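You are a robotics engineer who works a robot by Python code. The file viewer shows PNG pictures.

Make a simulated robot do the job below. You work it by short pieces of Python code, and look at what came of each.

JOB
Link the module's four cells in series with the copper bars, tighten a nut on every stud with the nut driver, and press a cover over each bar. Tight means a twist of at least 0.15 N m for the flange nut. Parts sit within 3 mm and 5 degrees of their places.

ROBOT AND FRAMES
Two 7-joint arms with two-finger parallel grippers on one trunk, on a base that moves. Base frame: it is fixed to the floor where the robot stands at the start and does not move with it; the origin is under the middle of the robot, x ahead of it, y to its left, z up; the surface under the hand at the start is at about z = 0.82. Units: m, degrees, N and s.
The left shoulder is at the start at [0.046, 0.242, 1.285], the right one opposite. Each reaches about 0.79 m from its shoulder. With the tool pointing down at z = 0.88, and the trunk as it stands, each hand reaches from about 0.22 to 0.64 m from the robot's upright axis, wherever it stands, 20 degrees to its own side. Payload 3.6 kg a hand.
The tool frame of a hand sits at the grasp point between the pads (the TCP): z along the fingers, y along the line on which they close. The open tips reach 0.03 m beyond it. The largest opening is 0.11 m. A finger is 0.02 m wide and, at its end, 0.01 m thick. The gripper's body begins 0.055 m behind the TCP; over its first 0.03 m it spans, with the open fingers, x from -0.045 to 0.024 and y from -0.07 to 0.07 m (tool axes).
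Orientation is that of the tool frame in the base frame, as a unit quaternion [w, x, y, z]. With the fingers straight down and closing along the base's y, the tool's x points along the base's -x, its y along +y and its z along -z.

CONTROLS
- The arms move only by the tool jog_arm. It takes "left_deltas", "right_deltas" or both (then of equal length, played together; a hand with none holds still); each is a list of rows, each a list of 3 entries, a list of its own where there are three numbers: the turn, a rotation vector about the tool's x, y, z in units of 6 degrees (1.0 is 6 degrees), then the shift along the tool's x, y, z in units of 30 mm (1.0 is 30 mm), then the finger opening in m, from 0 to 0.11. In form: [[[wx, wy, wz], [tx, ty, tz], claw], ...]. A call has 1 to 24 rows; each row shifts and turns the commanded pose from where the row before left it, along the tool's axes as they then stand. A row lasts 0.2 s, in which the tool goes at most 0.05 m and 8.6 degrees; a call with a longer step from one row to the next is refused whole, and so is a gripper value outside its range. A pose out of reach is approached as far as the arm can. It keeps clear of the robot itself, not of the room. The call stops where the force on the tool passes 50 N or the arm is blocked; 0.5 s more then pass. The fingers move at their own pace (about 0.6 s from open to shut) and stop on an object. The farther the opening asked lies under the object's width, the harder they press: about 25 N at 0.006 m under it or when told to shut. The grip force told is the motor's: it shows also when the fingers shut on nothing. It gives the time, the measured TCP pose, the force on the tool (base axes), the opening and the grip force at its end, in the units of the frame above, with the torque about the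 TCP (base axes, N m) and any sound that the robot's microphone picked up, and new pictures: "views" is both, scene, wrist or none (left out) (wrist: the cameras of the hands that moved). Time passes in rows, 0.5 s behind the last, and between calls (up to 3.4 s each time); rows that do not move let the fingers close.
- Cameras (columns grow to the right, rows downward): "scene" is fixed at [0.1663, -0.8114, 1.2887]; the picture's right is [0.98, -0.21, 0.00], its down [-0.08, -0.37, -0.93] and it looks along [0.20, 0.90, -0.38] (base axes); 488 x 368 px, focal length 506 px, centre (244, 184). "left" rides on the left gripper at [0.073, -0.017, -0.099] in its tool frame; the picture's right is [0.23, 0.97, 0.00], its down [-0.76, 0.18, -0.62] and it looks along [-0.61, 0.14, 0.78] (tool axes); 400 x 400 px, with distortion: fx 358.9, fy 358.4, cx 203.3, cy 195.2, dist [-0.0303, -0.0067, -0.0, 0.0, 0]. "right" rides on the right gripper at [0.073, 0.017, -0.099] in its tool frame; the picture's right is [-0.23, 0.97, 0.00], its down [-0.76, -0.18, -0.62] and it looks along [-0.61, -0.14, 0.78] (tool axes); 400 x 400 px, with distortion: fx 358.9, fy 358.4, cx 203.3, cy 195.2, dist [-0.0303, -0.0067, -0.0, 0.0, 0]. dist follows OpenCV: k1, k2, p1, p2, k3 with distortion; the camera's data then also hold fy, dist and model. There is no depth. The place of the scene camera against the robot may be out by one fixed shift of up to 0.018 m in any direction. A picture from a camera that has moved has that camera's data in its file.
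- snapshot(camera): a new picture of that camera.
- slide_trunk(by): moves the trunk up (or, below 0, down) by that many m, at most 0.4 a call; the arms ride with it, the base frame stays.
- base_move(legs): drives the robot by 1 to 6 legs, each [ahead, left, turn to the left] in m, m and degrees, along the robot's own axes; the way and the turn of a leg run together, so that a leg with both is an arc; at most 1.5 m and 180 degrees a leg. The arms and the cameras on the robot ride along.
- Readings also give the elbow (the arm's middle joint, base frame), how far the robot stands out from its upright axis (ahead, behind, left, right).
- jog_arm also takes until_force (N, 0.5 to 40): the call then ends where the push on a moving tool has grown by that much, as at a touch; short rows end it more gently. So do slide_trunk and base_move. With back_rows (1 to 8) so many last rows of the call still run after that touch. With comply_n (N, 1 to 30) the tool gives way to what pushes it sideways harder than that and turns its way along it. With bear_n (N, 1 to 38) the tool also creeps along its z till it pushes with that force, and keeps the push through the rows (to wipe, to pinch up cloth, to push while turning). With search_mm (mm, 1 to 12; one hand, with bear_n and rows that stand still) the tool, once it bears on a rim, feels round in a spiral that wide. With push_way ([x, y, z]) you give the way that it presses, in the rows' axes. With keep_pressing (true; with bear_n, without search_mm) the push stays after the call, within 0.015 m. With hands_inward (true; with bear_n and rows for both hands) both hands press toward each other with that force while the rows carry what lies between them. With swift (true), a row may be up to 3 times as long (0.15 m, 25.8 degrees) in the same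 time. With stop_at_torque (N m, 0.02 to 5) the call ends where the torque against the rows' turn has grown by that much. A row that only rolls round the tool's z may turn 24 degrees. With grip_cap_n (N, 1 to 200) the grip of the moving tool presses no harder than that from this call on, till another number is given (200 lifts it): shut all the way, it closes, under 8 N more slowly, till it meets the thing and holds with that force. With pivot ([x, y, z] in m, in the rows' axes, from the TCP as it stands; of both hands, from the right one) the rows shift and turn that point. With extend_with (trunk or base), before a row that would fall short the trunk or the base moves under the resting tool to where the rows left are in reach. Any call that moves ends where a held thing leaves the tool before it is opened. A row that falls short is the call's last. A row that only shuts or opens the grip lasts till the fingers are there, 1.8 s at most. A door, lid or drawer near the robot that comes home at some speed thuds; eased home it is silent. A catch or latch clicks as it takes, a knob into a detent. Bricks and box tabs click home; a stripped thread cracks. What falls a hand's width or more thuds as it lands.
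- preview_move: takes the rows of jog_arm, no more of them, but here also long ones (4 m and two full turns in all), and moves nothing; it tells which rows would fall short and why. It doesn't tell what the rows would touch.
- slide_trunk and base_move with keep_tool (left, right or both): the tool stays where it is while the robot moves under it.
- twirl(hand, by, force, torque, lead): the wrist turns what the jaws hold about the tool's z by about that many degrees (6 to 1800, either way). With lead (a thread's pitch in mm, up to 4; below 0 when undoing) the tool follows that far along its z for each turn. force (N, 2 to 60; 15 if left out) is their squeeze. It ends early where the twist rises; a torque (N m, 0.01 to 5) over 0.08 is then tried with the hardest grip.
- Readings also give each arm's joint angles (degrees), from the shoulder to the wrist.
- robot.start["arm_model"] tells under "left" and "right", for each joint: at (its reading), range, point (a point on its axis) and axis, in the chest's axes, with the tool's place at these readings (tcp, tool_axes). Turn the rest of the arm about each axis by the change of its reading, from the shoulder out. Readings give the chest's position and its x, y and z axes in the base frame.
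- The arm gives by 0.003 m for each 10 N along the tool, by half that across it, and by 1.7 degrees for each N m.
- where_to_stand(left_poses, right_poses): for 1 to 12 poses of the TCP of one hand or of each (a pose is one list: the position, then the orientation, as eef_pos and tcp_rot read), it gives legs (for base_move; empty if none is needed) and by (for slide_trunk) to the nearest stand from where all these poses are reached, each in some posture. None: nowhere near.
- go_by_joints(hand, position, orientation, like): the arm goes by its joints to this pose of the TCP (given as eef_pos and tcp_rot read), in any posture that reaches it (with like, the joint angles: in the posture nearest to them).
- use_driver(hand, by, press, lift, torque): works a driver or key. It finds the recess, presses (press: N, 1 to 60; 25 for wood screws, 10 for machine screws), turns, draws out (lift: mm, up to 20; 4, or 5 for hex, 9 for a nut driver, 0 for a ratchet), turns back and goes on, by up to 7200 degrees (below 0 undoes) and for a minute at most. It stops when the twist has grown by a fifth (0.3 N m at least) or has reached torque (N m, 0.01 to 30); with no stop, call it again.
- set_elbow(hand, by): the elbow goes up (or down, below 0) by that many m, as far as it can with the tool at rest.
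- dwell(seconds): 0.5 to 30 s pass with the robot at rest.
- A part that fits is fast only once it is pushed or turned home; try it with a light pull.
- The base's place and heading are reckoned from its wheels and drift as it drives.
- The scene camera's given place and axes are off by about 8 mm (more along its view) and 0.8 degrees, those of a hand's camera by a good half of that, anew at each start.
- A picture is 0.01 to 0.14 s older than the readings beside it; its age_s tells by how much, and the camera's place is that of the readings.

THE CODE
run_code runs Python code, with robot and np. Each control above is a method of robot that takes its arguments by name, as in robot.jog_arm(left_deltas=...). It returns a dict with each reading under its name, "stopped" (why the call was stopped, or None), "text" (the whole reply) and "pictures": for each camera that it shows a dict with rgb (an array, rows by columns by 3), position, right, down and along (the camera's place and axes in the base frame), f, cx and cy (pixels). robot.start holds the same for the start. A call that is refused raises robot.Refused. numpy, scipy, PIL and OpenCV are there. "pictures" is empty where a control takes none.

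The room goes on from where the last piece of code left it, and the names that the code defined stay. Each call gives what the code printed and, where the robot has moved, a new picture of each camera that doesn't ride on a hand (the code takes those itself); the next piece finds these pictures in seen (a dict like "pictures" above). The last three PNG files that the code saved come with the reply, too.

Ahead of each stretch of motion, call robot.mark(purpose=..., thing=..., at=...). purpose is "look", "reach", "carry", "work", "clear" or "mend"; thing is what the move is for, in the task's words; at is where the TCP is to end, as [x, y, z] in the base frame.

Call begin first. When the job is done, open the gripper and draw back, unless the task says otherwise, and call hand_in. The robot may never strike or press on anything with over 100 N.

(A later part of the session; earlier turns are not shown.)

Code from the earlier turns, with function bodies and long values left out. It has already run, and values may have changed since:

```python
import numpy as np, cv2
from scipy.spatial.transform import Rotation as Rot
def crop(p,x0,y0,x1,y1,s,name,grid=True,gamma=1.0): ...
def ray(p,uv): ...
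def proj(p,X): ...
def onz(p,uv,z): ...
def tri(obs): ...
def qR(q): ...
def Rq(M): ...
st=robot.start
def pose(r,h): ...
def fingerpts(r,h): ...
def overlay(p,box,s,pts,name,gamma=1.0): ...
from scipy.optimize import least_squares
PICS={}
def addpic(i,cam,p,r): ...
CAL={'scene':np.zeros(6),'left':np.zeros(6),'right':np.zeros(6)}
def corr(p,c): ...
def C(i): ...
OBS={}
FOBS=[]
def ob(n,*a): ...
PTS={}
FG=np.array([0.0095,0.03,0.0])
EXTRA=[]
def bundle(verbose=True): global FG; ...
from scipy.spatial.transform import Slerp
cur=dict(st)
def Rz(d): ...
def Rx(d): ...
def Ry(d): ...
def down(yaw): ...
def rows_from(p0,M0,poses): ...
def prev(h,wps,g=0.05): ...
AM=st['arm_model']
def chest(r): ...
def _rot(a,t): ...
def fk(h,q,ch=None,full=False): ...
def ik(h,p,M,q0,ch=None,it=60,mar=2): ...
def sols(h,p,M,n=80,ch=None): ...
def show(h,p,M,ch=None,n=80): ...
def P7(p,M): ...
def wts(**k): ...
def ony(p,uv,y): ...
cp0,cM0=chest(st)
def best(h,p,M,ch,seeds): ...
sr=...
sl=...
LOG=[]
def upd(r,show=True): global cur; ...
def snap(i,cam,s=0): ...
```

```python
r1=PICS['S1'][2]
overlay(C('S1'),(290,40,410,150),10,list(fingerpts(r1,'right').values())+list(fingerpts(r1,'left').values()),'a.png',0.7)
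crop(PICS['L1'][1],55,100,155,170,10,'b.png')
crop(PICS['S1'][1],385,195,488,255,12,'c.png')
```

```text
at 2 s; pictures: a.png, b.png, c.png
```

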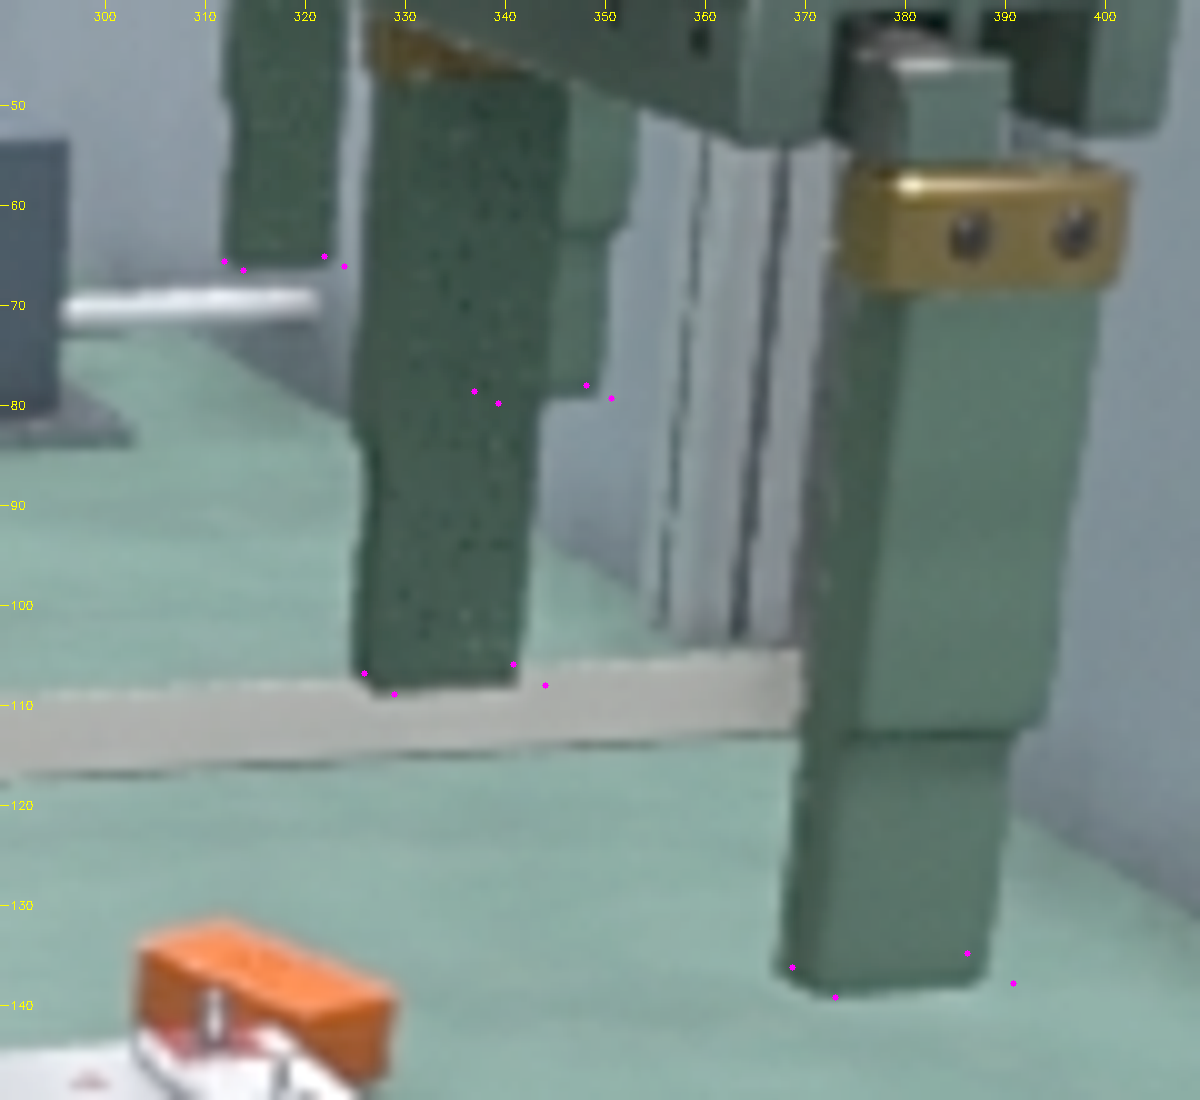

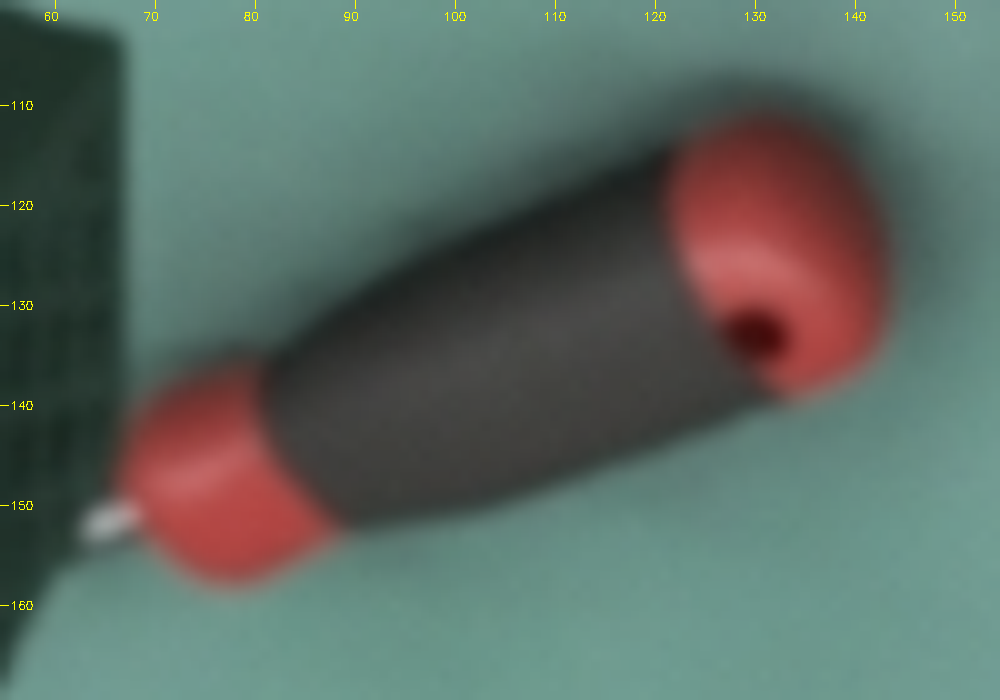

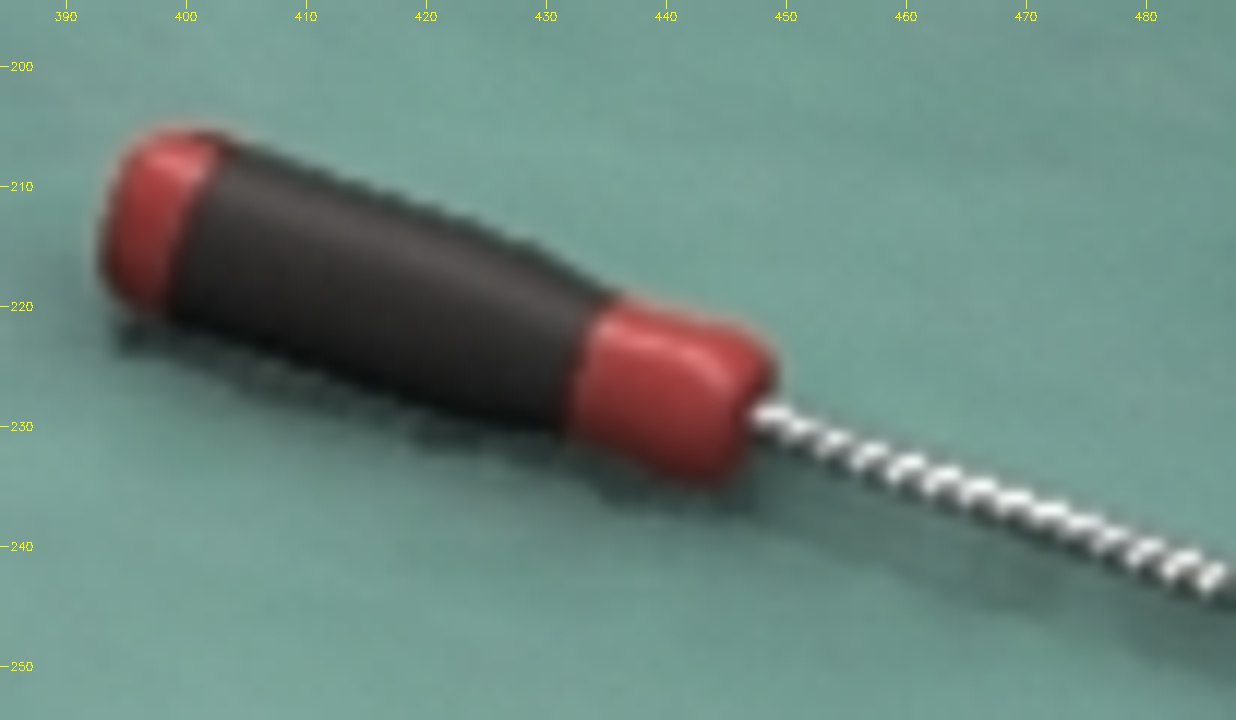

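```python
ob('ts_fr','R1',(211.7,116.2)); ob('b2r','R1',(251,69.3)); ob('b2l','R1',(288.3,61.2)); ob('b1l','R1',(313.2,14.2)); ob('b1r','R1',(275.1,21.6),'S0',(337,280.3))
ob('b3l','R1',(314.3,87)); ob('b3r','R1',(280.9,96)); ob('n4','R1',(228.7,11.2))
ob('ps_fr','L1',(105.6,27.2)); ob('lid_fr','L1',(117.8,54)); ob('plus2','L1',(209.7,11.6),'L0',(261,132.7),'S0',(314,162.3)); ob('min3','L1',(263.1,25.7)); ob('plus4','L1',(314,39.4))
ob('min1','L0',(216.7,122.8),'S0',(321.5,170.4)); ob('min2','L0',(283,74.5),'S0',(284.7,164.5))
ob('B1p','L1',(148.2,34),'L0',(210,149.5),'S0',(335,166.5)); ob('B2p','L1',(202,47.3),'L0',(253,158.5),'S0',(326,158.5)); ob('C1p','L1',(253.5,60.2),'L0',(294.7,167.3),'S0',(318,151)); ob('C2p','L1',(303.5,73),'S0',(310.8,144))
ob('B1t','L1',(146.3,38.3),'S0',(335.3,159.5)); ob('B2t','L1',(202,51.7),'S0',(326.3,152)); ob('C1t','L1',(255,64.7),'S0',(318,145)); ob('C2t','L1',(306,77.7),'S0',(311,138.6))
ob('A1p','L0',(296.3,46.8),'S0',(271.5,162.4)); ob('A2p','L0',(345.7,60),'S0',(266,155)); ob('A1t','L0',(299.3,52.3),'S0',(271.8,156)); ob('A2t','L0',(350.3,64.7),'S0',(266,149.3))
ob('dhole','L0',(175,199.7),'L1',(130,133))
for k,uv in {(1,1,0):(327.3,109.3),(-1,1,0):(341.5,108),(1,-1,0):(367,136.8)}.items(): FOBS.append(('S1','right',k,uv,1.2))
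for k,uv in {(1,1,0):(313.5,66.5),(-1,1,0):(323,66)}.items(): FOBS.append(('S1','left',k,uv,1.2))
FOBS[:]=[f for f in FOBS if not(f[0]=='S0' and f[2][2]==1)]+[('S0','right',(1,-1,0),(309,167.5),1.2)]
EP={'L0':0,'R0':0,'S0':0}; E0=np.zeros(3)
def epoch(p,e):
    M=Rz(np.degrees(e[2])); q=dict(p); q['position']=M@p['position']+[e[0],e[1],0]
    for k in('right','down','along'): q[k]=M@p[k]
    return q
def C(i):
    cam,p,_=PICS[i]; q=corr(p,CAL[cam])
    return epoch(q,E0) if (i in EP and cam!='scene') else q
from scipy.sparse import lil_matrix
def bundle(verbose=True,only=None):
    global FG,E0
    names=[n for n in OBS if len(OBS[n])>=2]
    for n in names:
        if n not in PTS: PTS[n]=tri([(C(i),uv) for i,uv in OBS[n].items()])[0]
    x0=np.concatenate([CAL['scene'],CAL['left'],CAL['right'],FG,E0]+[PTS[n] for n in names]); o0=24
    by={}
    for k,n in enumerate(names):
        for i,uv in OBS[n].items(): by.setdefault(i,[]).append((k,uv))
    by={i:(np.array([a for a,b in v]),np.array([b for a,b in v])) for i,v in by.items()}
    used=set(by)|{f[0] for f in FOBS}
    fp={(f[0],f[1]):pose(PICS[f[0]][2],f[1]) for f in FOBS}
    cache={}
    def res(x,lab=None):
        cal={'scene':x[:6],'left':x[6:12],'right':x[12:18]}; fg=x[18:21]; e0=x[21:24]
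        key=x[:24].tobytes()
        if key not in cache:
            cs={i:corr(PICS[i][1],cal[PICS[i][0]]) for i in used}
            out=[x[:3]/0.015,x[3:6]/0.014,x[6:9]/0.004,x[9:12]/0.007,x[12:15]/0.004,x[15:18]/0.007,(fg-[0.0095,0.03,0])/[0.0007,0.0007,0.0007],e0/[0.003,0.003,0.006]]
            fl=[]
            for i,h,(sx,sy,o),uv,sg in FOBS:
                r=PICS[i][2]; p,M=fp[(i,h)]
                X=p+M@np.array([sx*fg[0],sy*(r[h+'_grip_width']/2+fg[2]+o*0.01),fg[1]])
                if i=='S0': X=Rz(np.degrees(e0[2]))@X+[e0[0],e0[1],0]
                e=proj(cs[i],X)-uv; out.append(e/sg); fl.append((i,(sx,sy,o),e))
            for i in('L0','R0'): cs[i]=epoch(cs[i],e0)
            if len(cache)>60: cache.clear()
            cache[key]=(cs,np.concatenate(out),fl)
        cs,o,fl=cache[key]; out=[o]
        if lab is not None: lab+=fl
        X=x[o0:].reshape(-1,3)
        for i,(ks,uvs) in by.items():
            e=proj(cs[i],X[ks])-uvs; out.append(e.ravel()/0.6)
            if lab is not None: lab+=[(i,names[k],ee) for k,ee in zip(ks,e)]
        pts=dict(zip(names,X))
        for f in EXTRA: out.append(np.atleast_1d(f(pts)))
        return np.concatenate(out)
    s=least_squares(res,x0,x_scale=0.001,loss='soft_l1',f_scale=2.0,max_nfev=30)
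    x=s.x; CAL['scene'],CAL['left'],CAL['right'],FG,E0=x[:6],x[6:12],x[12:18],x[18:21],x[21:24]
    cov=np.linalg.inv(s.jac.T@s.jac); sd=np.sqrt(np.diag(cov))
    for k,n in enumerate(names): PTS[n]=x[o0+3*k:o0+3+3*k]
    if verbose:
        for c in CAL: print(c,CAL[c][:3]*1000,np.degrees(CAL[c][3:]))
        print('FG',FG,'E0',E0,'cost',s.cost)
        lab=[];res(x,lab)
        print('big:',[(i,n,np.round(e,1).tolist()) for i,n,e in lab if np.abs(e).max()>1.2])
        for k,n in enumerate(names):
            if only is None or any(n.startswith(o) for o in only): print(n,PTS[n],np.round(sd[o0+3*k:o0+3+3*k]*1000,1))
bundle()
pl=np.array([0.432,-0.19,0.945]); Ml=down(90)
ql,e=ik('right',pl,Ml,[55,50,-85,120,90,-100,10]); print(ql,e)
q0=np.array(cur['right_joint angles'])
for s in np.linspace(0,1,9):
    p,M,pts,_=fk('right',q0+(ql-q0)*s,full=True); print(round(s,2),p,M[:,2],pts[3])
```

```text
scene [-15.0575   7.8234  -0.2805] [-1.5784  0.4707  0.1117]
left [-1.0613 -4.0481 -0.4316] [ 0.1506  0.0672 -0.545 ]
right [ 1.65    0.0038 -1.1137] [-0.1444  0.3972 -0.0402]
FG [0.0096 0.03   0.001 ] E0 [ 0.0008 -0.0018  0.0014] cost 12.166144754984296
big: []
ts_nr [ 0.3334 -0.3055  0.8255] [1.4 1.4 2.4]
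ts_fr [ 0.5286 -0.3057  0.8255] [1.7 1.4 2.4]
ts_fl [ 0.5285 -0.1507  0.8255] [1.6 1.3 2.4]
ps_fr [ 0.5372 -0.0646  0.83  ] [1.6 1.2 2.5]
lid_fr [ 0.5257 -0.0329  0.9329] [1.2 0.8 1.9]
red [ 0.3965 -0.0117  0.9518] [1.  0.7 1.9]
b2r [ 0.4758 -0.2495  0.8385] [1.5 1.3 2.5]
b2l [ 0.4755 -0.2073  0.8388] [1.4 1.2 2.3]
b1l [ 0.4336 -0.1764  0.8321] [1.3 1.2 2.3]
b3l [ 0.5155 -0.1781  0.8312] [1.5 1.3 2.4]
b3r [ 0.5149 -0.2195  0.8394] [1.5 1.3 2.3]
plus1 [ 0.4219 -0.0112  0.9321] [1.1 0.8 1.8]
plus3 [0.4214 0.0733 0.9321] [1.1 1.1 1.8]
plus4 [0.4777 0.1162 0.9321] [1.2 1.2 1.8]
min3 [0.4779 0.0738 0.9321] [1.2 1.  1.8]
min4 [0.4213 0.1157 0.9322] [1.2 1.4 1.8]
n1 [ 0.3552 -0.2686  0.8421] [1.4 1.4 2.5]
n2 [ 0.3639 -0.2382  0.8317] [1.4 1.5 2.6]
n3 [ 0.3546 -0.1891  0.8429] [1.4 1.6 2.6]
n4 [ 0.4116 -0.2631  0.832 ] [1.4 1.2 2.5]
n5 [ 0.3953 -0.2283  0.8413] [1.5 1.5 2.5]
n6 [ 0.3916 -0.169   0.8312] [1.6 1.8 2.7]
clampA [ 0.4376 -0.0435  0.8468] [1.4 1.1 2.4]
clampB [ 0.4639 -0.0434  0.8458] [1.5 1.2 2.4]
b1r [ 0.4306 -0.2179  0.8398] [1.4 1.2 2.5]
plus2 [0.4782 0.0315 0.9319] [1.1 0.9 1.9]
min1 [ 0.4782 -0.0109  0.9324] [1.2 0.9 2. ]
min2 [0.4216 0.031  0.9328] [1.2 1.  2.1]
B1p [ 0.5036 -0.0108  0.9378] [1.1 0.8 1.8]
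B2p [0.5035 0.0317 0.9377] [1.2 0.9 1.9]
C1p [0.5033 0.0741 0.9379] [1.2 1.1 2. ]
C2p [0.5034 0.117  0.9377] [1.3 1.4 2.4]
B1t [ 0.5032 -0.0106  0.9513] [1.1 0.8 1.9]
B2t [0.503  0.0317 0.9509] [1.1 0.8 2. ]
C1t [0.5027 0.0736 0.9506] [1.2 1.  2.1]
C2t [0.5031 0.1162 0.9497] [1.3 1.3 2.3]
A1p [0.3965 0.0312 0.9392] [1.1 1.  2.1]
A2p [0.3966 0.0738 0.9381] [1.2 1.3 2.3]
A1t [0.3969 0.031  0.9519] [1.1 0.9 2.1]
A2t [0.3964 0.0736 0.9499] [1.1 1.3 2.3]
dhole [ 0.6439 -0.0233  0.8493] [3.3 1.4 4.6]
[ 58.9327  61.467  -80.2427 124.3719  94.1864 -98.2428   3.4811] 0.0
0.0 [ 0.3981 -0.2902  1.1432] [ 0.0002  0.002  -0.9999] [ 0.1837 -0.4003  1.4939]
0.12 [ 0.3897 -0.3202  1.1257] [ 0.0142  0.0377 -0.9991] [ 0.1571 -0.4333  1.4561]
0.25 [ 0.3819 -0.3352  1.0979] [ 0.0118  0.0786 -0.9968] [ 0.1413 -0.4586  1.4108]
0.38 [ 0.3782 -0.3349  1.0644] [-0.0031  0.1174 -0.993 ] [ 0.1378 -0.4755  1.3616]
0.5 [ 0.3799 -0.3206  1.0298] [-0.0254  0.1447 -0.9891] [ 0.1472 -0.4836  1.3127]
0.62 [ 0.3871 -0.2952  0.9984] [-0.0479  0.1511 -0.9873] [ 0.1685 -0.4828  1.2679]
0.75 [ 0.3988 -0.2625  0.973 ] [-0.06    0.1296 -0.9897] [ 0.2    -0.4736  1.2307]
0.88 [ 0.414  -0.2263  0.955 ] [-0.0485  0.078  -0.9957] [ 0.2389 -0.4563  1.2037]
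1.0 [ 0.432  -0.19    0.9451] [ 0.0004  0.0002 -0.9999] [ 0.2819 -0.4317  1.1886]
at 2 s; pictures: none, as the robot has not moved
```

```python
def plan(p0,M0,g0,wps,v=0.035,w=7.0,ease=True,blend=0.02):
    # wps: list of (pos, M, grip); returns evenly timed, corner-rounded poses
    Ps=[np.array(p0,float)]+[np.array(x[0],float) for x in wps]; Ms=[M0]+[x[1] for x in wps]; Gs=[g0]+[x[2] for x in wps]
    T=[0]
    for a in range(len(wps)):
        d=np.linalg.norm(Ps[a+1]-Ps[a])/v; an=np.degrees(Rot.from_matrix(Ms[a].T@Ms[a+1]).magnitude())/w
        T.append(T[-1]+max(d,an,1e-3))
    T=np.array(T); sl_=Slerp(T,Rot.from_matrix(np.array(Ms))); Ps=np.array(Ps)
    n=max(1,int(np.ceil(T[-1]+(1.5 if ease else 0))))
    if ease and n>2:
        vel=np.minimum(1,np.minimum(np.arange(n)+0.9,n-np.arange(n)-0.35)/1.7); s=np.cumsum(vel); s=s/s[-1]*T[-1]
    else: s=np.arange(1,n+1)/n*T[-1]
    out=[]
    for t in s:
        t=min(t,T[-1]); hw=min(blend/v,t,T[-1]-t)
        ts=np.linspace(t-hw,t+hw,7)
        p=np.array([np.interp(ts,T,Ps[:,k]).mean() for k in range(3)])
        out.append((p,sl_([t]).as_matrix()[0],float(np.interp(t,T,Gs))))
    return out
GR={'left':0.11,'right':0.11}
def run(poses,show=True,**kw):
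    # poses: dict hand -> list
    n=max(len(v) for v in poses.values()); rows={}
    for h,v in poses.items():
        v=v+[v[-1]]*(n-len(v)); rows[h]=rows_from(*pose(cur,h),v)
    for a in range(0,n,24):
        r=robot.jog_arm(**{h+'_deltas':rows[h][a:a+24] for h in rows},**kw); upd(r,False)
        for h in rows: GR[h]=rows[h][min(a+23,n-1)][2]
        if r['stopped']: break
    if show:
        for h,v in poses.items(): brief(h,v[-1][0],v[-1][1])
        extra(r)
    return r
STD=('t','left_','right_','trunk travel','robot x','stands out','chest ')
def extra(r):
    print('stopped:',r['stopped'],'|',[l for l in r['text'].split('\n') if not(l.startswith(STD[1:]) or l.startswith('t:'))])
def brief(h,p=None,M=None):
    q,N=pose(cur,h)
    s=f"{h} t={cur['t']} pos {q} F {cur[h+'_wrist_force']} Mo {cur[h+'_moment']} w {cur[h+'_grip_width']} gf {cur[h+'_finger_force']} q {cur[h+'_joint angles']}"
    if p is not None: s+=f" err mm {np.round((q-p)*1000,1)} deg {np.round(Rot.from_matrix(N@M.T).as_rotvec(degrees=True),2)}"
    print(s)
def pl_(h,wps,**k): return plan(*pose(cur,h),GR[h],wps,**k)
def go(h,wps,v=0.035,w=7.0,blend=0.02,ease=True,hold=0,**kw):
    ps=pl_(h,wps,v=v,w=w,blend=blend,ease=ease); return run({h:ps+[ps[-1]]*hold},**kw)
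def check(h,ps):
    out=[]
    rows=rows_from(*pose(cur,h),ps)
    if len(rows)>24: ps=ps[::-1][::int(np.ceil(len(ps)/24))][::-1]; rows=rows_from(*pose(cur,h),ps)
    print(h,len(ps),robot.preview_move(**{h+'_deltas':rows})['text'])
def frame(x,z):
    z=np.array(z,float);z/=np.linalg.norm(z);x=np.array(x,float);x=x-z*(x@z);x/=np.linalg.norm(x);return np.stack([x,np.cross(z,x),z],1)
def barpose(l,r):
    u=(l-r)/np.linalg.norm(l-r); side=np.cross(u,[0,0,1.]); n=np.cross(side,u); n/=np.linalg.norm(n)
    return (l+r)/2,frame(-u,-n),n
robot.mark(purpose='clear',thing='module',at=[0.50,0.33,1.12])
go('left',[((0.50,0.33,1.12),down(0),0.11)],v=0.045)
c,Mb,nb=barpose(PTS['b1l'],PTS['b1r']); print(c,Mb)
pre=c+nb*0.09
robot.mark(purpose='reach',thing='copper bar',at=pre.tolist())
ql,e=ik('right',pre,Mb,ql); print(ql,e)
r=upd(robot.go_by_joints(hand='right',position=pre.tolist(),orientation=list(map(float,Rq(Mb))),like=ql.tolist()),False); brief('right',pre,Mb); extra(r)
snap('R2','right',3);snap('L2','left',3)
```

```text
left t=4.4 pos [0.5013 0.33   1.1216] F [0.4, -0.6, -0.2] Mo [0.02, 0.02, 0.02] w 0.1102 gf 0.0 q [114.1, 56.3, -109.3, 116.3, -111.8, 99.7, -153.1] err mm [1.3 0.  1.6] deg [-0.23  0.    0.23]
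stopped: None | ["left joints allow a turn about the tool's z of: [20.0, -360.0]"]
[ 0.4321 -0.1972  0.836 ] [[-0.0712 -0.9974 -0.0133]
 [-0.9805  0.0725 -0.1829]
 [ 0.1834  0.     -0.983 ]]
[  61.0122   52.8648  -86.4166  120.9078   94.0288 -110.9178   20.2506] 0.0
right t=7.3 pos [ 0.4346 -0.1811  0.9248] F [0.6, -0.5, -0.5] Mo [0.03, 0.02, -0.01] w 0.1101 gf 0.0 q [60.6, 52.7, -85.8, 121.1, 94.1, -111.8, 20.6] err mm [ 1.3 -0.4  0.4] deg [-0.32 -0.19  0.19]
stopped: None | []
at 7 s; pictures: scene, R2.png, L2.png
```

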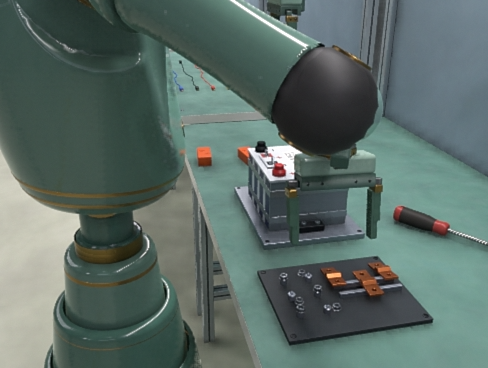

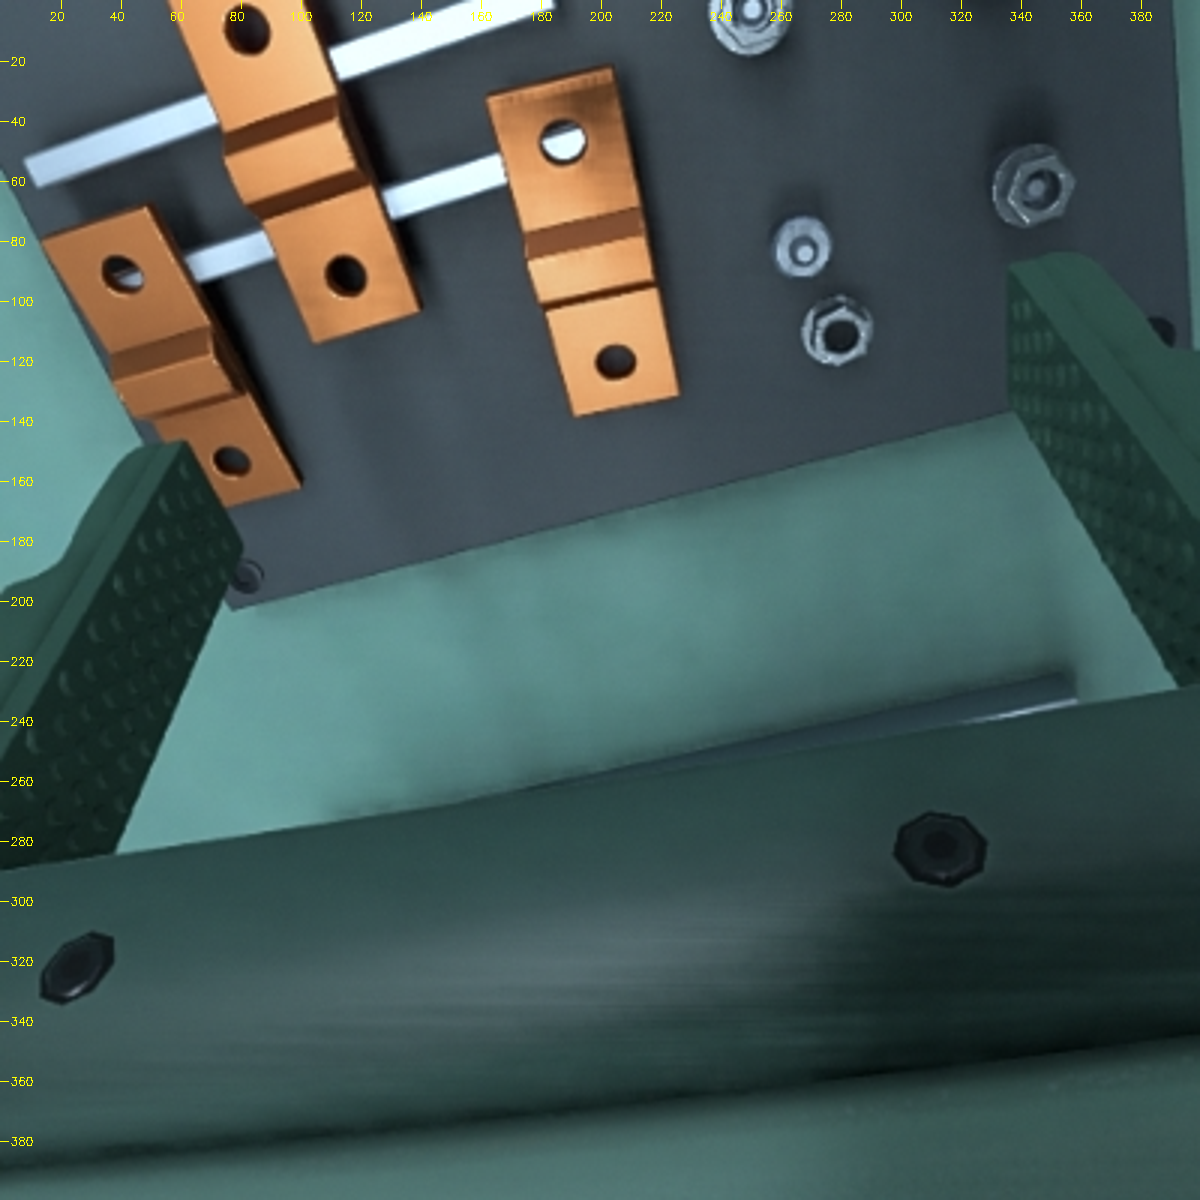

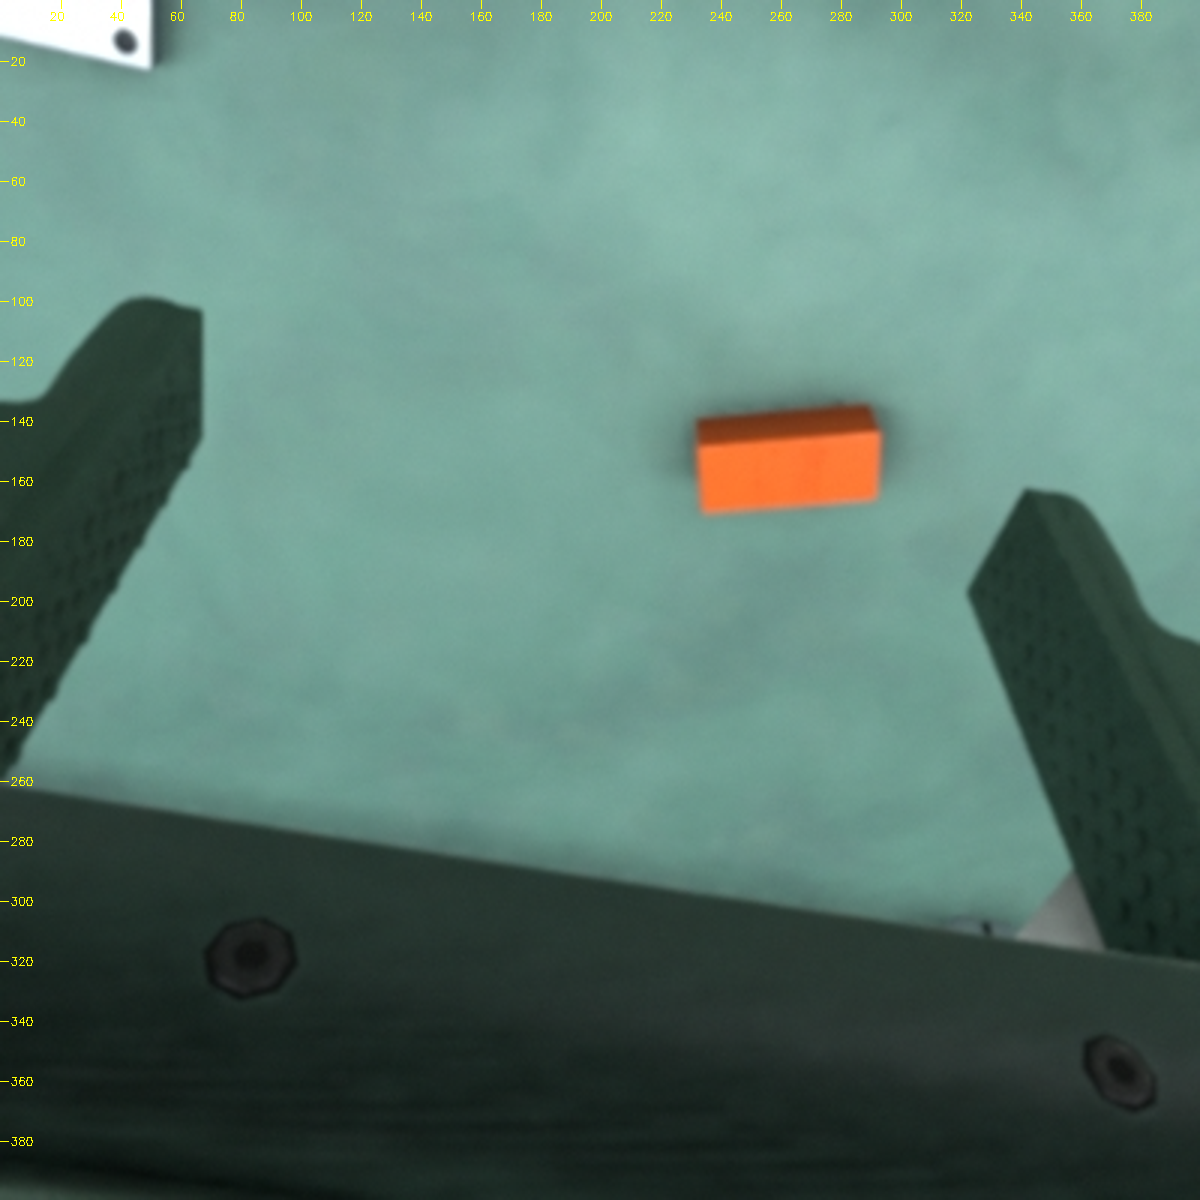

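```python
p=PICS['R2'][1]
crop(p,0,0,150,205,6,'a.png'); crop(p,150,10,240,150,9,'b.png'); crop(p,230,0,370,130,9,'c.png',gamma=0.8)
for n in ['b1l','b1r','b2l','b2r','b3l','b3r','n3','n5','n6','ts_fl']: print(n,proj(C('R2'),PTS[n]))
```

```text
b1l [208.9456 123.1392]
b1r [191.6586  50.5576]
b2l [119.8401  94.589 ]
b2r [87.3875 13.6583]
b3l [ 82.0004 155.4831]
b3r [45.9894 93.8782]
n3 [350.7799  65.237 ]
n5 [254.69     7.2475]
n6 [282.7352 115.4035]
ts_fl [ 85.2081 193.3758]
at 7 s; pictures: a.png, b.png, c.png
```

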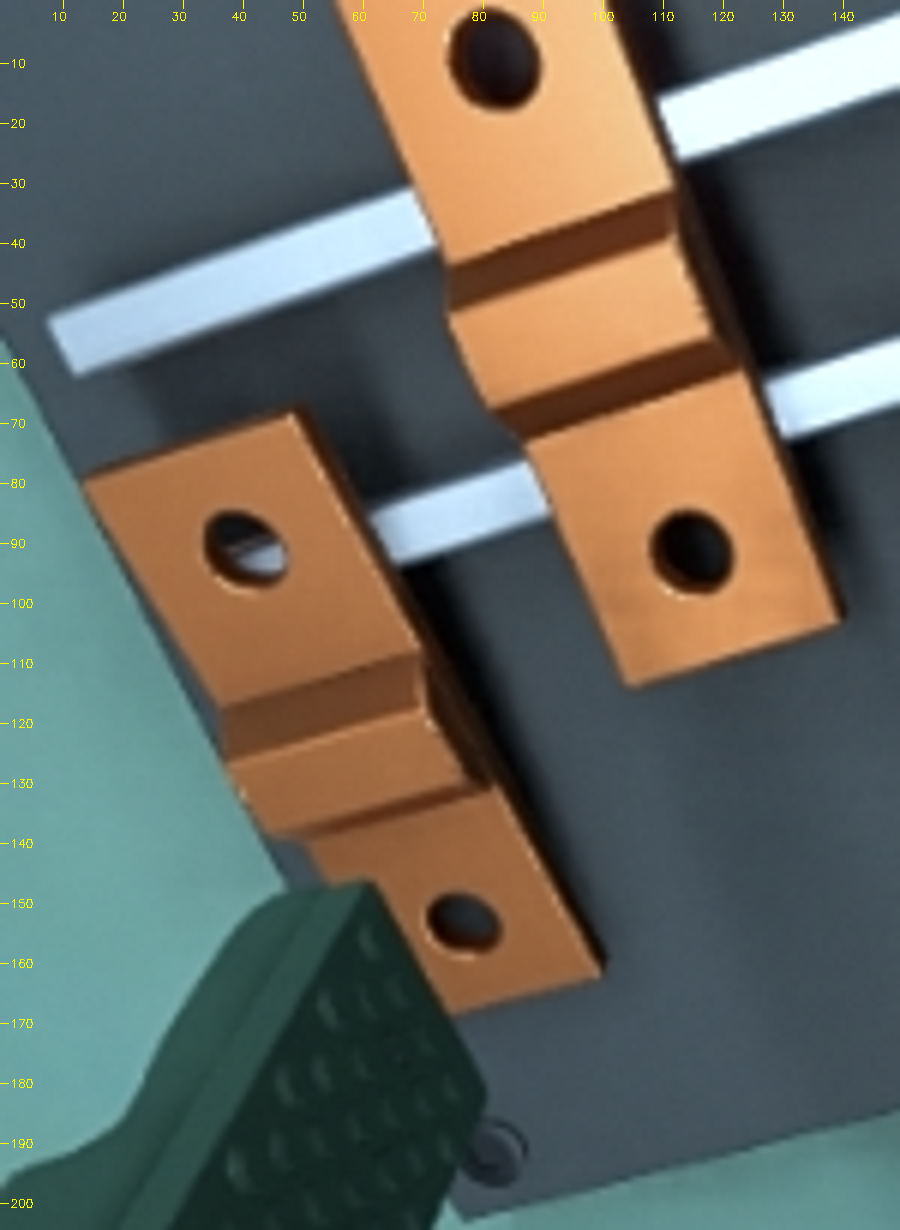

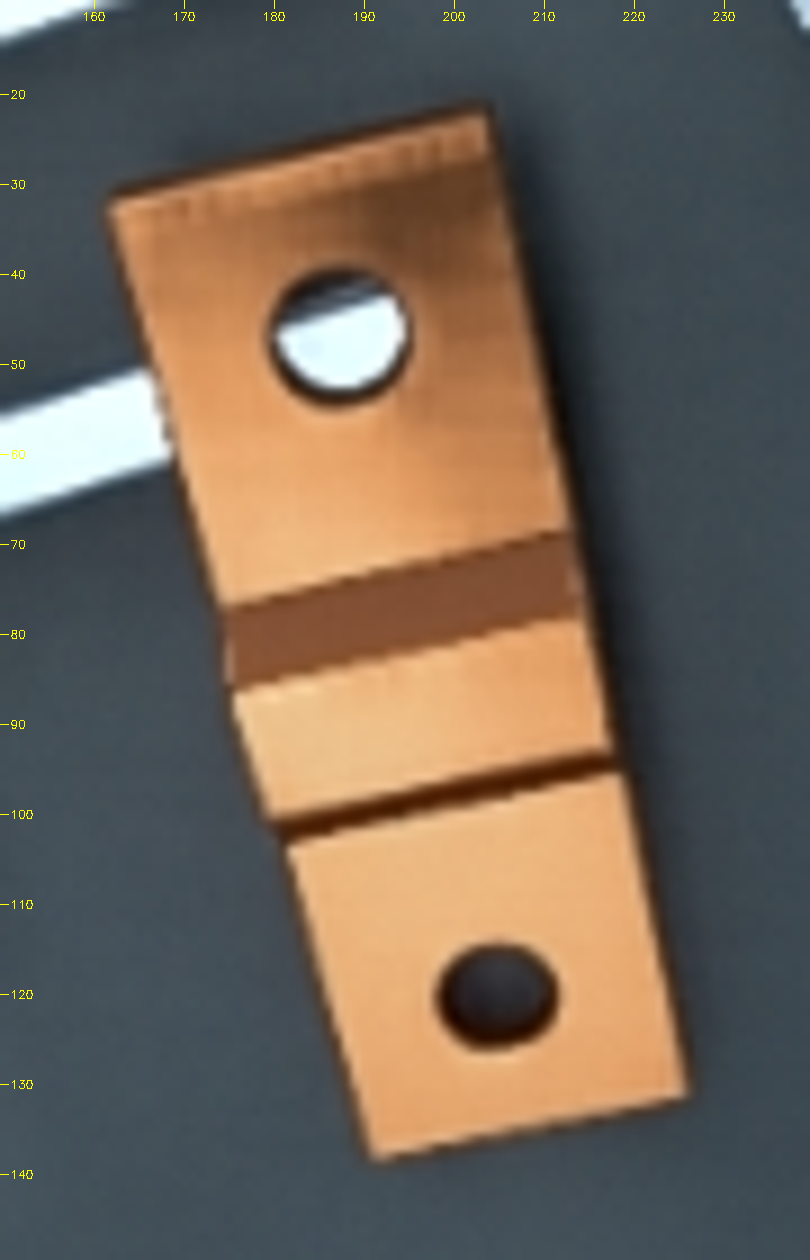

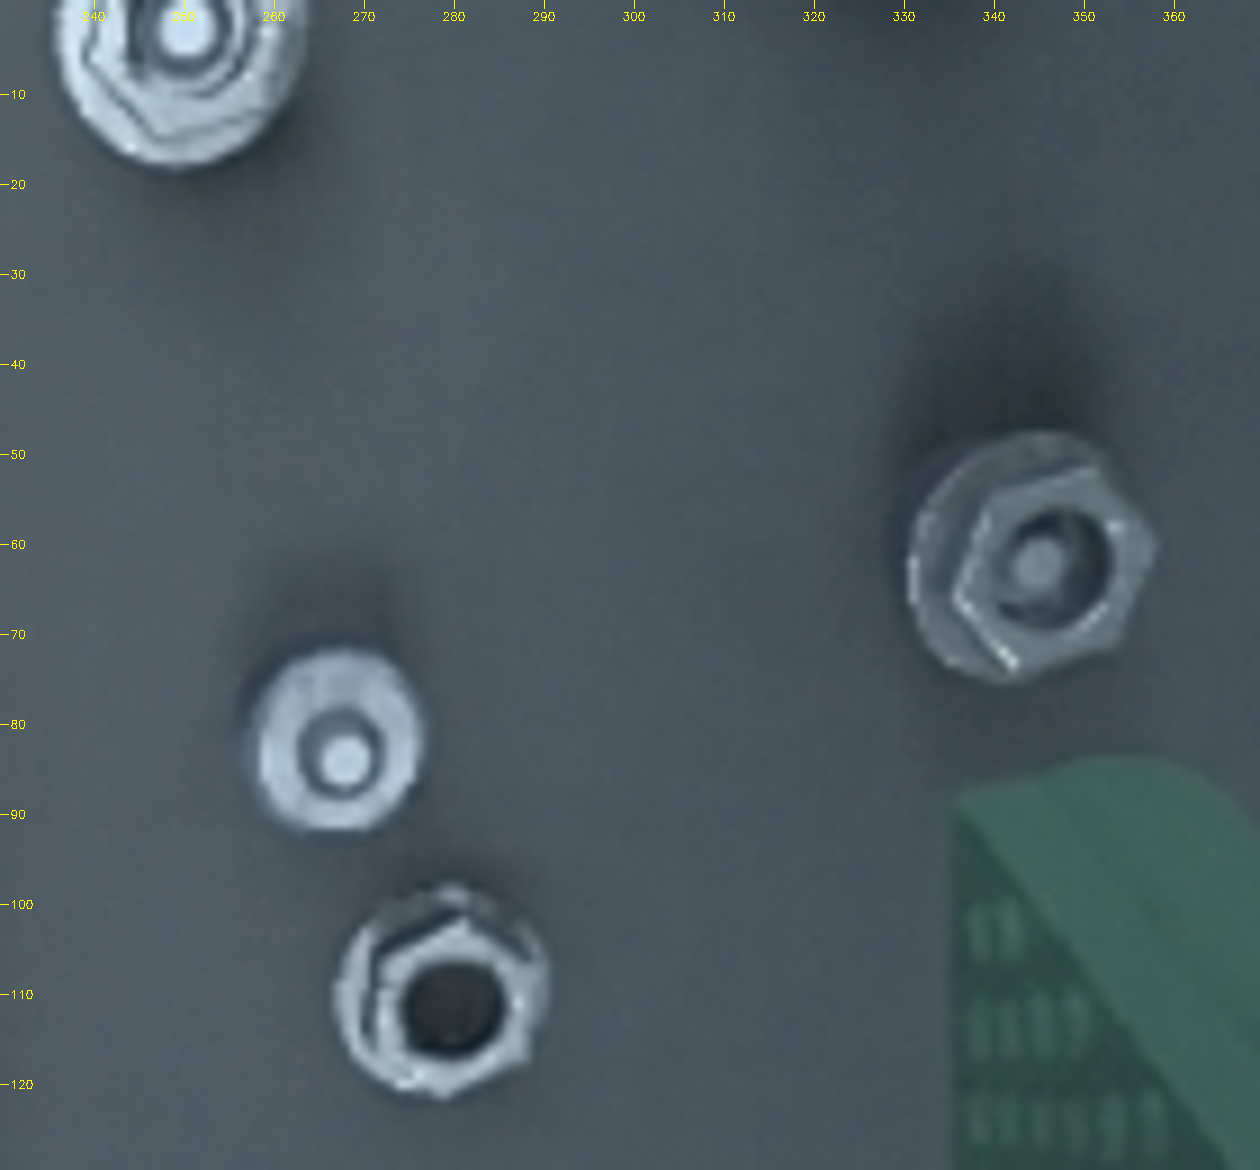

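```python
ob('b1r','R2',(187.3,46.8));ob('b1l','R2',(204.8,120.2));ob('b2r','R2',(82,9.3));ob('b2l','R2',(114.8,91.4));ob('b3r','R2',(40.5,90.9));ob('b3l','R2',(76.8,153.2))
ob('n3','R2',(346.5,63));ob('n6','R2',(279.8,111.7));ob('n5','R2',(250.7,3.3));ob('ts_fl','R2',(82,191.8))
ob('p6','R2',(267.7,84),'R0',(369.7,51.5))
ob('b1c1','R2',(161.8,32),'R1',(266.3,34.3));ob('b1c2','R2',(203.6,21.8),'R1',(265.3,12.5));ob('b1c3','R2',(226.2,131.2),'R1',(322.7,1.7));ob('b1c4','R2',(190.8,138.6),'R1',(321.7,22.7))
ob('b2c3','R2',(139.7,103),'R1',(296.7,49.5));ob('b2c4','R2',(104.2,114.2),'R1',(298,68.6))
ob('b2h1','R2',(74.5,52),'R1',(267.3,77.3));ob('b2h3','R2',(118,55.5),'R1',(272.6,56.5))
bundle(only=['b','n','p6','ts','A1','B1'])
for b in'123': print(np.linalg.norm(PTS['b%sl'%b]-PTS['b%sr'%b]))
print(np.linalg.norm(PTS['b1c1']-PTS['b1c2']),np.linalg.norm(PTS['b1c3']-PTS['b1c2']))
```

```text
scene [-16.5045   6.6415  -0.8191] [-1.747   0.6595 -0.2589]
left [ 0.0474 -4.629   0.2454] [-0.0964 -0.3069 -0.7376]
right [ 2.2168 -0.9768 -0.3102] [-0.5303  0.2231 -0.1283]
FG [0.0095 0.0297 0.0006] E0 [ 0.0007 -0.0018  0.0017] cost 17.137146394009015
big: []
ts_nr [ 0.3353 -0.3071  0.8261] [0.7 0.8 1.8]
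ts_fr [ 0.5308 -0.3071  0.8261] [1.  0.7 1.8]
ts_fl [ 0.5302 -0.152   0.8261] [0.9 0.7 1.8]
b2r [ 0.4774 -0.2512  0.8393] [0.6 0.4 1.8]
b2l [ 0.4774 -0.209   0.8391] [0.6 0.5 1.9]
b1l [ 0.4357 -0.1781  0.8318] [0.4 0.5 1.8]
b3l [ 0.5178 -0.1798  0.8318] [0.8 0.6 1.9]
b3r [ 0.5168 -0.2212  0.8401] [0.8 0.5 1.9]
n1 [ 0.3571 -0.2701  0.842 ] [0.8 0.9 2.1]
n2 [ 0.3659 -0.2398  0.8316] [0.8 1.  2.2]
n3 [ 0.357  -0.1901  0.8418] [0.4 0.5 1.6]
n4 [ 0.4136 -0.2646  0.8322] [0.7 0.6 2. ]
n5 [ 0.3972 -0.2298  0.8413] [0.3 0.4 1.7]
n6 [ 0.3933 -0.1711  0.8315] [0.4 0.6 1.8]
b1r [ 0.4324 -0.2196  0.8402] [0.4 0.4 1.9]
B1p [ 0.505  -0.0116  0.9376] [0.8 0.6 1.7]
B1t [ 0.5045 -0.0113  0.951 ] [0.8 0.6 1.7]
A1p [0.3979 0.0305 0.938 ] [0.7 0.9 1.9]
A1t [0.3983 0.0305 0.9507] [0.7 0.9 1.9]
p6 [ 0.3972 -0.1899  0.8383] [0.4 0.6 2.2]
b1c1 [ 0.4421 -0.23    0.8432] [1.  0.4 5.1]
b1c2 [ 0.4211 -0.2284  0.8416] [0.5 0.4 3.7]
b1c3 [ 0.4256 -0.1681  0.8314] [0.6 1.2 3.9]
b1c4 [ 0.4478 -0.1681  0.827 ] [1.2 1.7 5.5]
b2c3 [ 0.468  -0.1984  0.8345] [ 3.9  2.3 12.8]
b2c4 [ 0.5112 -0.1884  0.7815] [ 79.4  36.5 199. ]
b2h1 [ 0.4901 -0.234   0.8389] [3.3 0.5 8.2]
b2h3 [ 0.4684 -0.2258  0.8393] [2.7 0.7 8.7]
0.04249571137922611
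0.04217242215870522
0.04218497775088578
0.021109427386864468 0.0613472718018936
at 7 s; pictures: none, as the robot has not moved
```

```python
for n in ['b2c3','b2c4','b2h1','b2h3','b1c1','b1c2','b1c3','b1c4']: OBS.pop(n);PTS.pop(n)
bundle(False)
c,Mb,nb=barpose(PTS['b1l'],PTS['b1r']); g=c+nb*0.027; print(c,g,np.degrees(np.arccos(nb[2])))
robot.mark(purpose='reach',thing='copper bar',at=g.tolist())
GR['right']=0.031
go('right',[(g+nb*0.03,Mb,0.031),(g,Mb,0.031)],v=0.010)
snap('R3','right')
overlay(C('R3'),(100,40,300,240),6,[PTS['b1l'],PTS['b1r'],PTS['b2l']]+list(fingerpts(cur,'right').values()),'a.png',0.8)
```

```text
[ 0.4341 -0.1988  0.8361] [ 0.4345 -0.1935  0.8625] 11.409480234376876
right t=9.3 pos [ 0.4343 -0.1926  0.8608] F [0.7, -0.1, 0.1] Mo [0.02, 0.02, -0.03] w 0.031 gf 0.1 q [53.1, 50.7, -86.4, 112.3, 83.1, -102.8, 13.4] err mm [-0.2  0.9 -1.7] deg [ 0.13  0.24 -0.38]
stopped: None | ["right joints allow a turn about the tool's z of: [160.0, -180.0]"]
at 9 s; pictures: scene, a.png
```

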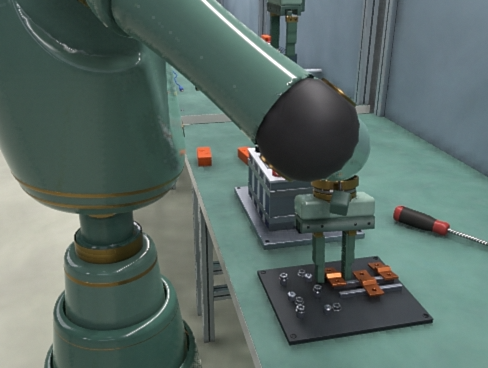

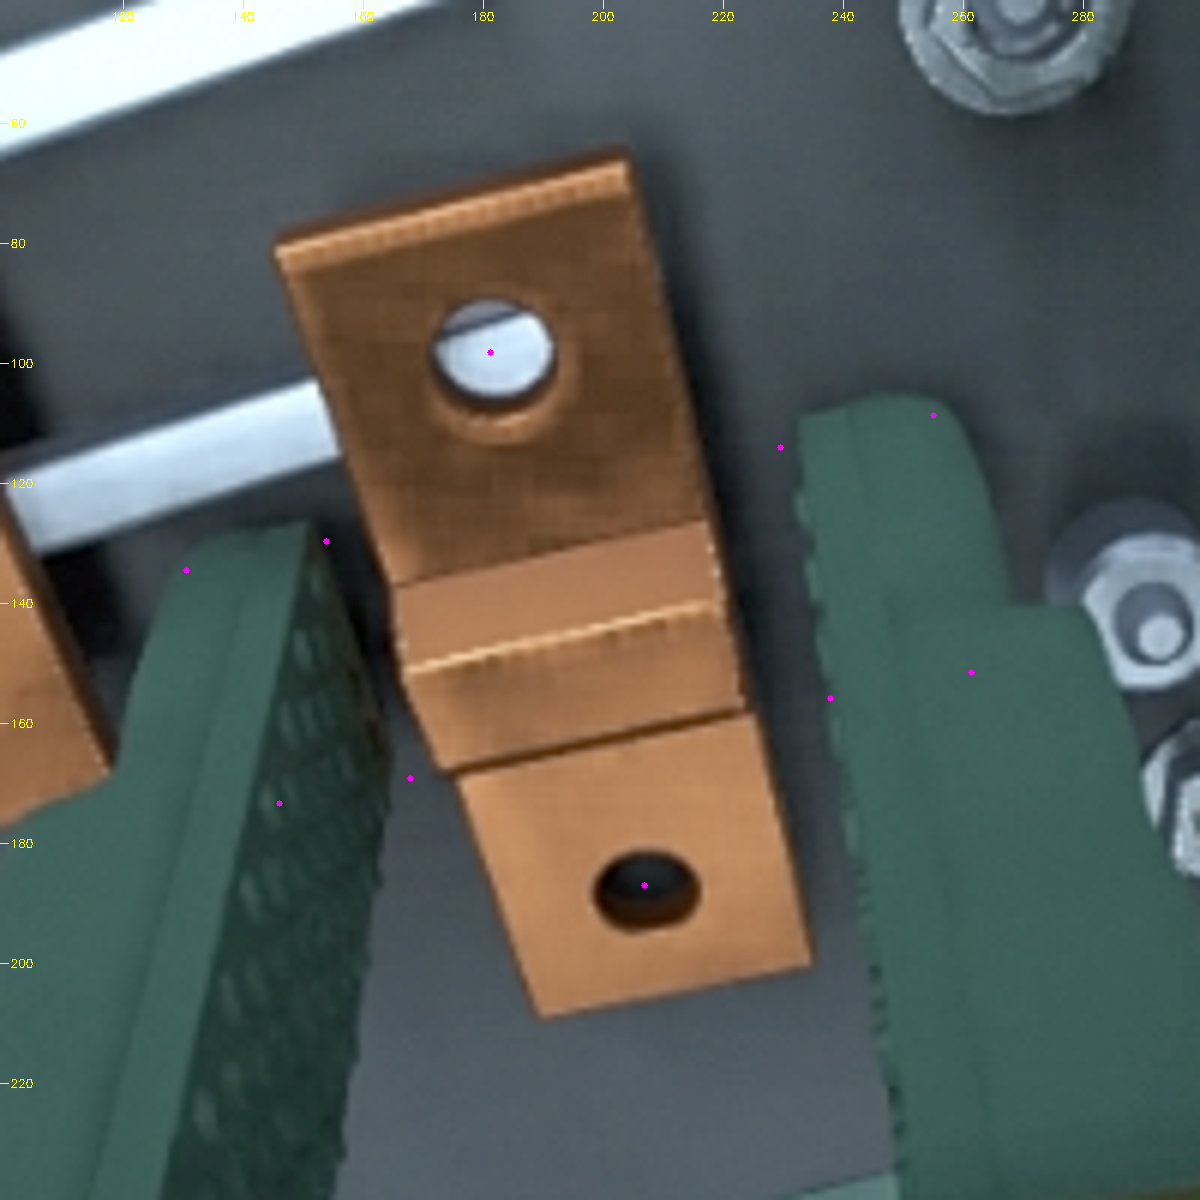

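```python
ob('b1r','R3',(181.8,98.6));ob('b1l','R3',(207.3,188))
FOBS.append(('R3','right',(1,-1,0),(151,126.3),1.0));FOBS.append(('R3','right',(1,1,0),(232.7,108.5),1.0))
crop(PICS['R3'][1],0,0,400,260,4,'a.png',gamma=0.8)
bundle(only=['b'])
def intool(h,X,r=None):
    p,M=pose(r or cur,h); return M.T@(np.array(X)-p)
print(intool('right',PTS['b1l']),intool('right',PTS['b1r']))
for n in ['b2l','b2r','b3l','b3r','n3','n5','n6','p6']: print(n,proj(C('R3'),PTS[n]))
```

```text
scene [-15.6083   7.6087   1.3167] [-1.6367  0.6092 -0.3367]
left [ 0.0868 -4.6756 -0.8087] [-0.1422 -0.32   -0.763 ]
right [ 2.1004 -0.5229 -1.0479] [-0.5501  0.2833 -0.1494]
FG [0.0098 0.0298 0.001 ] E0 [ 0.0008 -0.002   0.002 ] cost 31.634433932889603
big: [('R0', (1, 1, 0), [0.3, -1.6]), ('R3', (1, -1, 0), [0.9, 3.6]), ('R3', (1, 1, 0), [-0.6, 4.9])]
b2r [ 0.4771 -0.2509  0.8408] [0.6 0.4 1.6]
b2l [ 0.4771 -0.2089  0.8407] [0.6 0.5 1.7]
b1l [ 0.4355 -0.178   0.8337] [0.3 0.5 1.5]
b3l [ 0.5173 -0.1797  0.8334] [0.8 0.6 1.7]
b3r [ 0.5164 -0.221   0.8417] [0.8 0.5 1.7]
b1r [ 0.4322 -0.2194  0.8417] [0.4 0.4 1.7]
[-0.0197 -0.      0.0237] [ 0.0227 -0.0003  0.024 ]
b2l [ 85.3602 156.0357]
b2r [33.5784 50.5329]
b3l [ 42.4219 227.4847]
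b3r [-13.7713 156.5278]
n3 [401.8901 117.168 ]
n5 [269.9453  39.3091]
n6 [306.3059 175.7539]
p6 [291.7875 144.0593]
at 9 s; pictures: a.png
```

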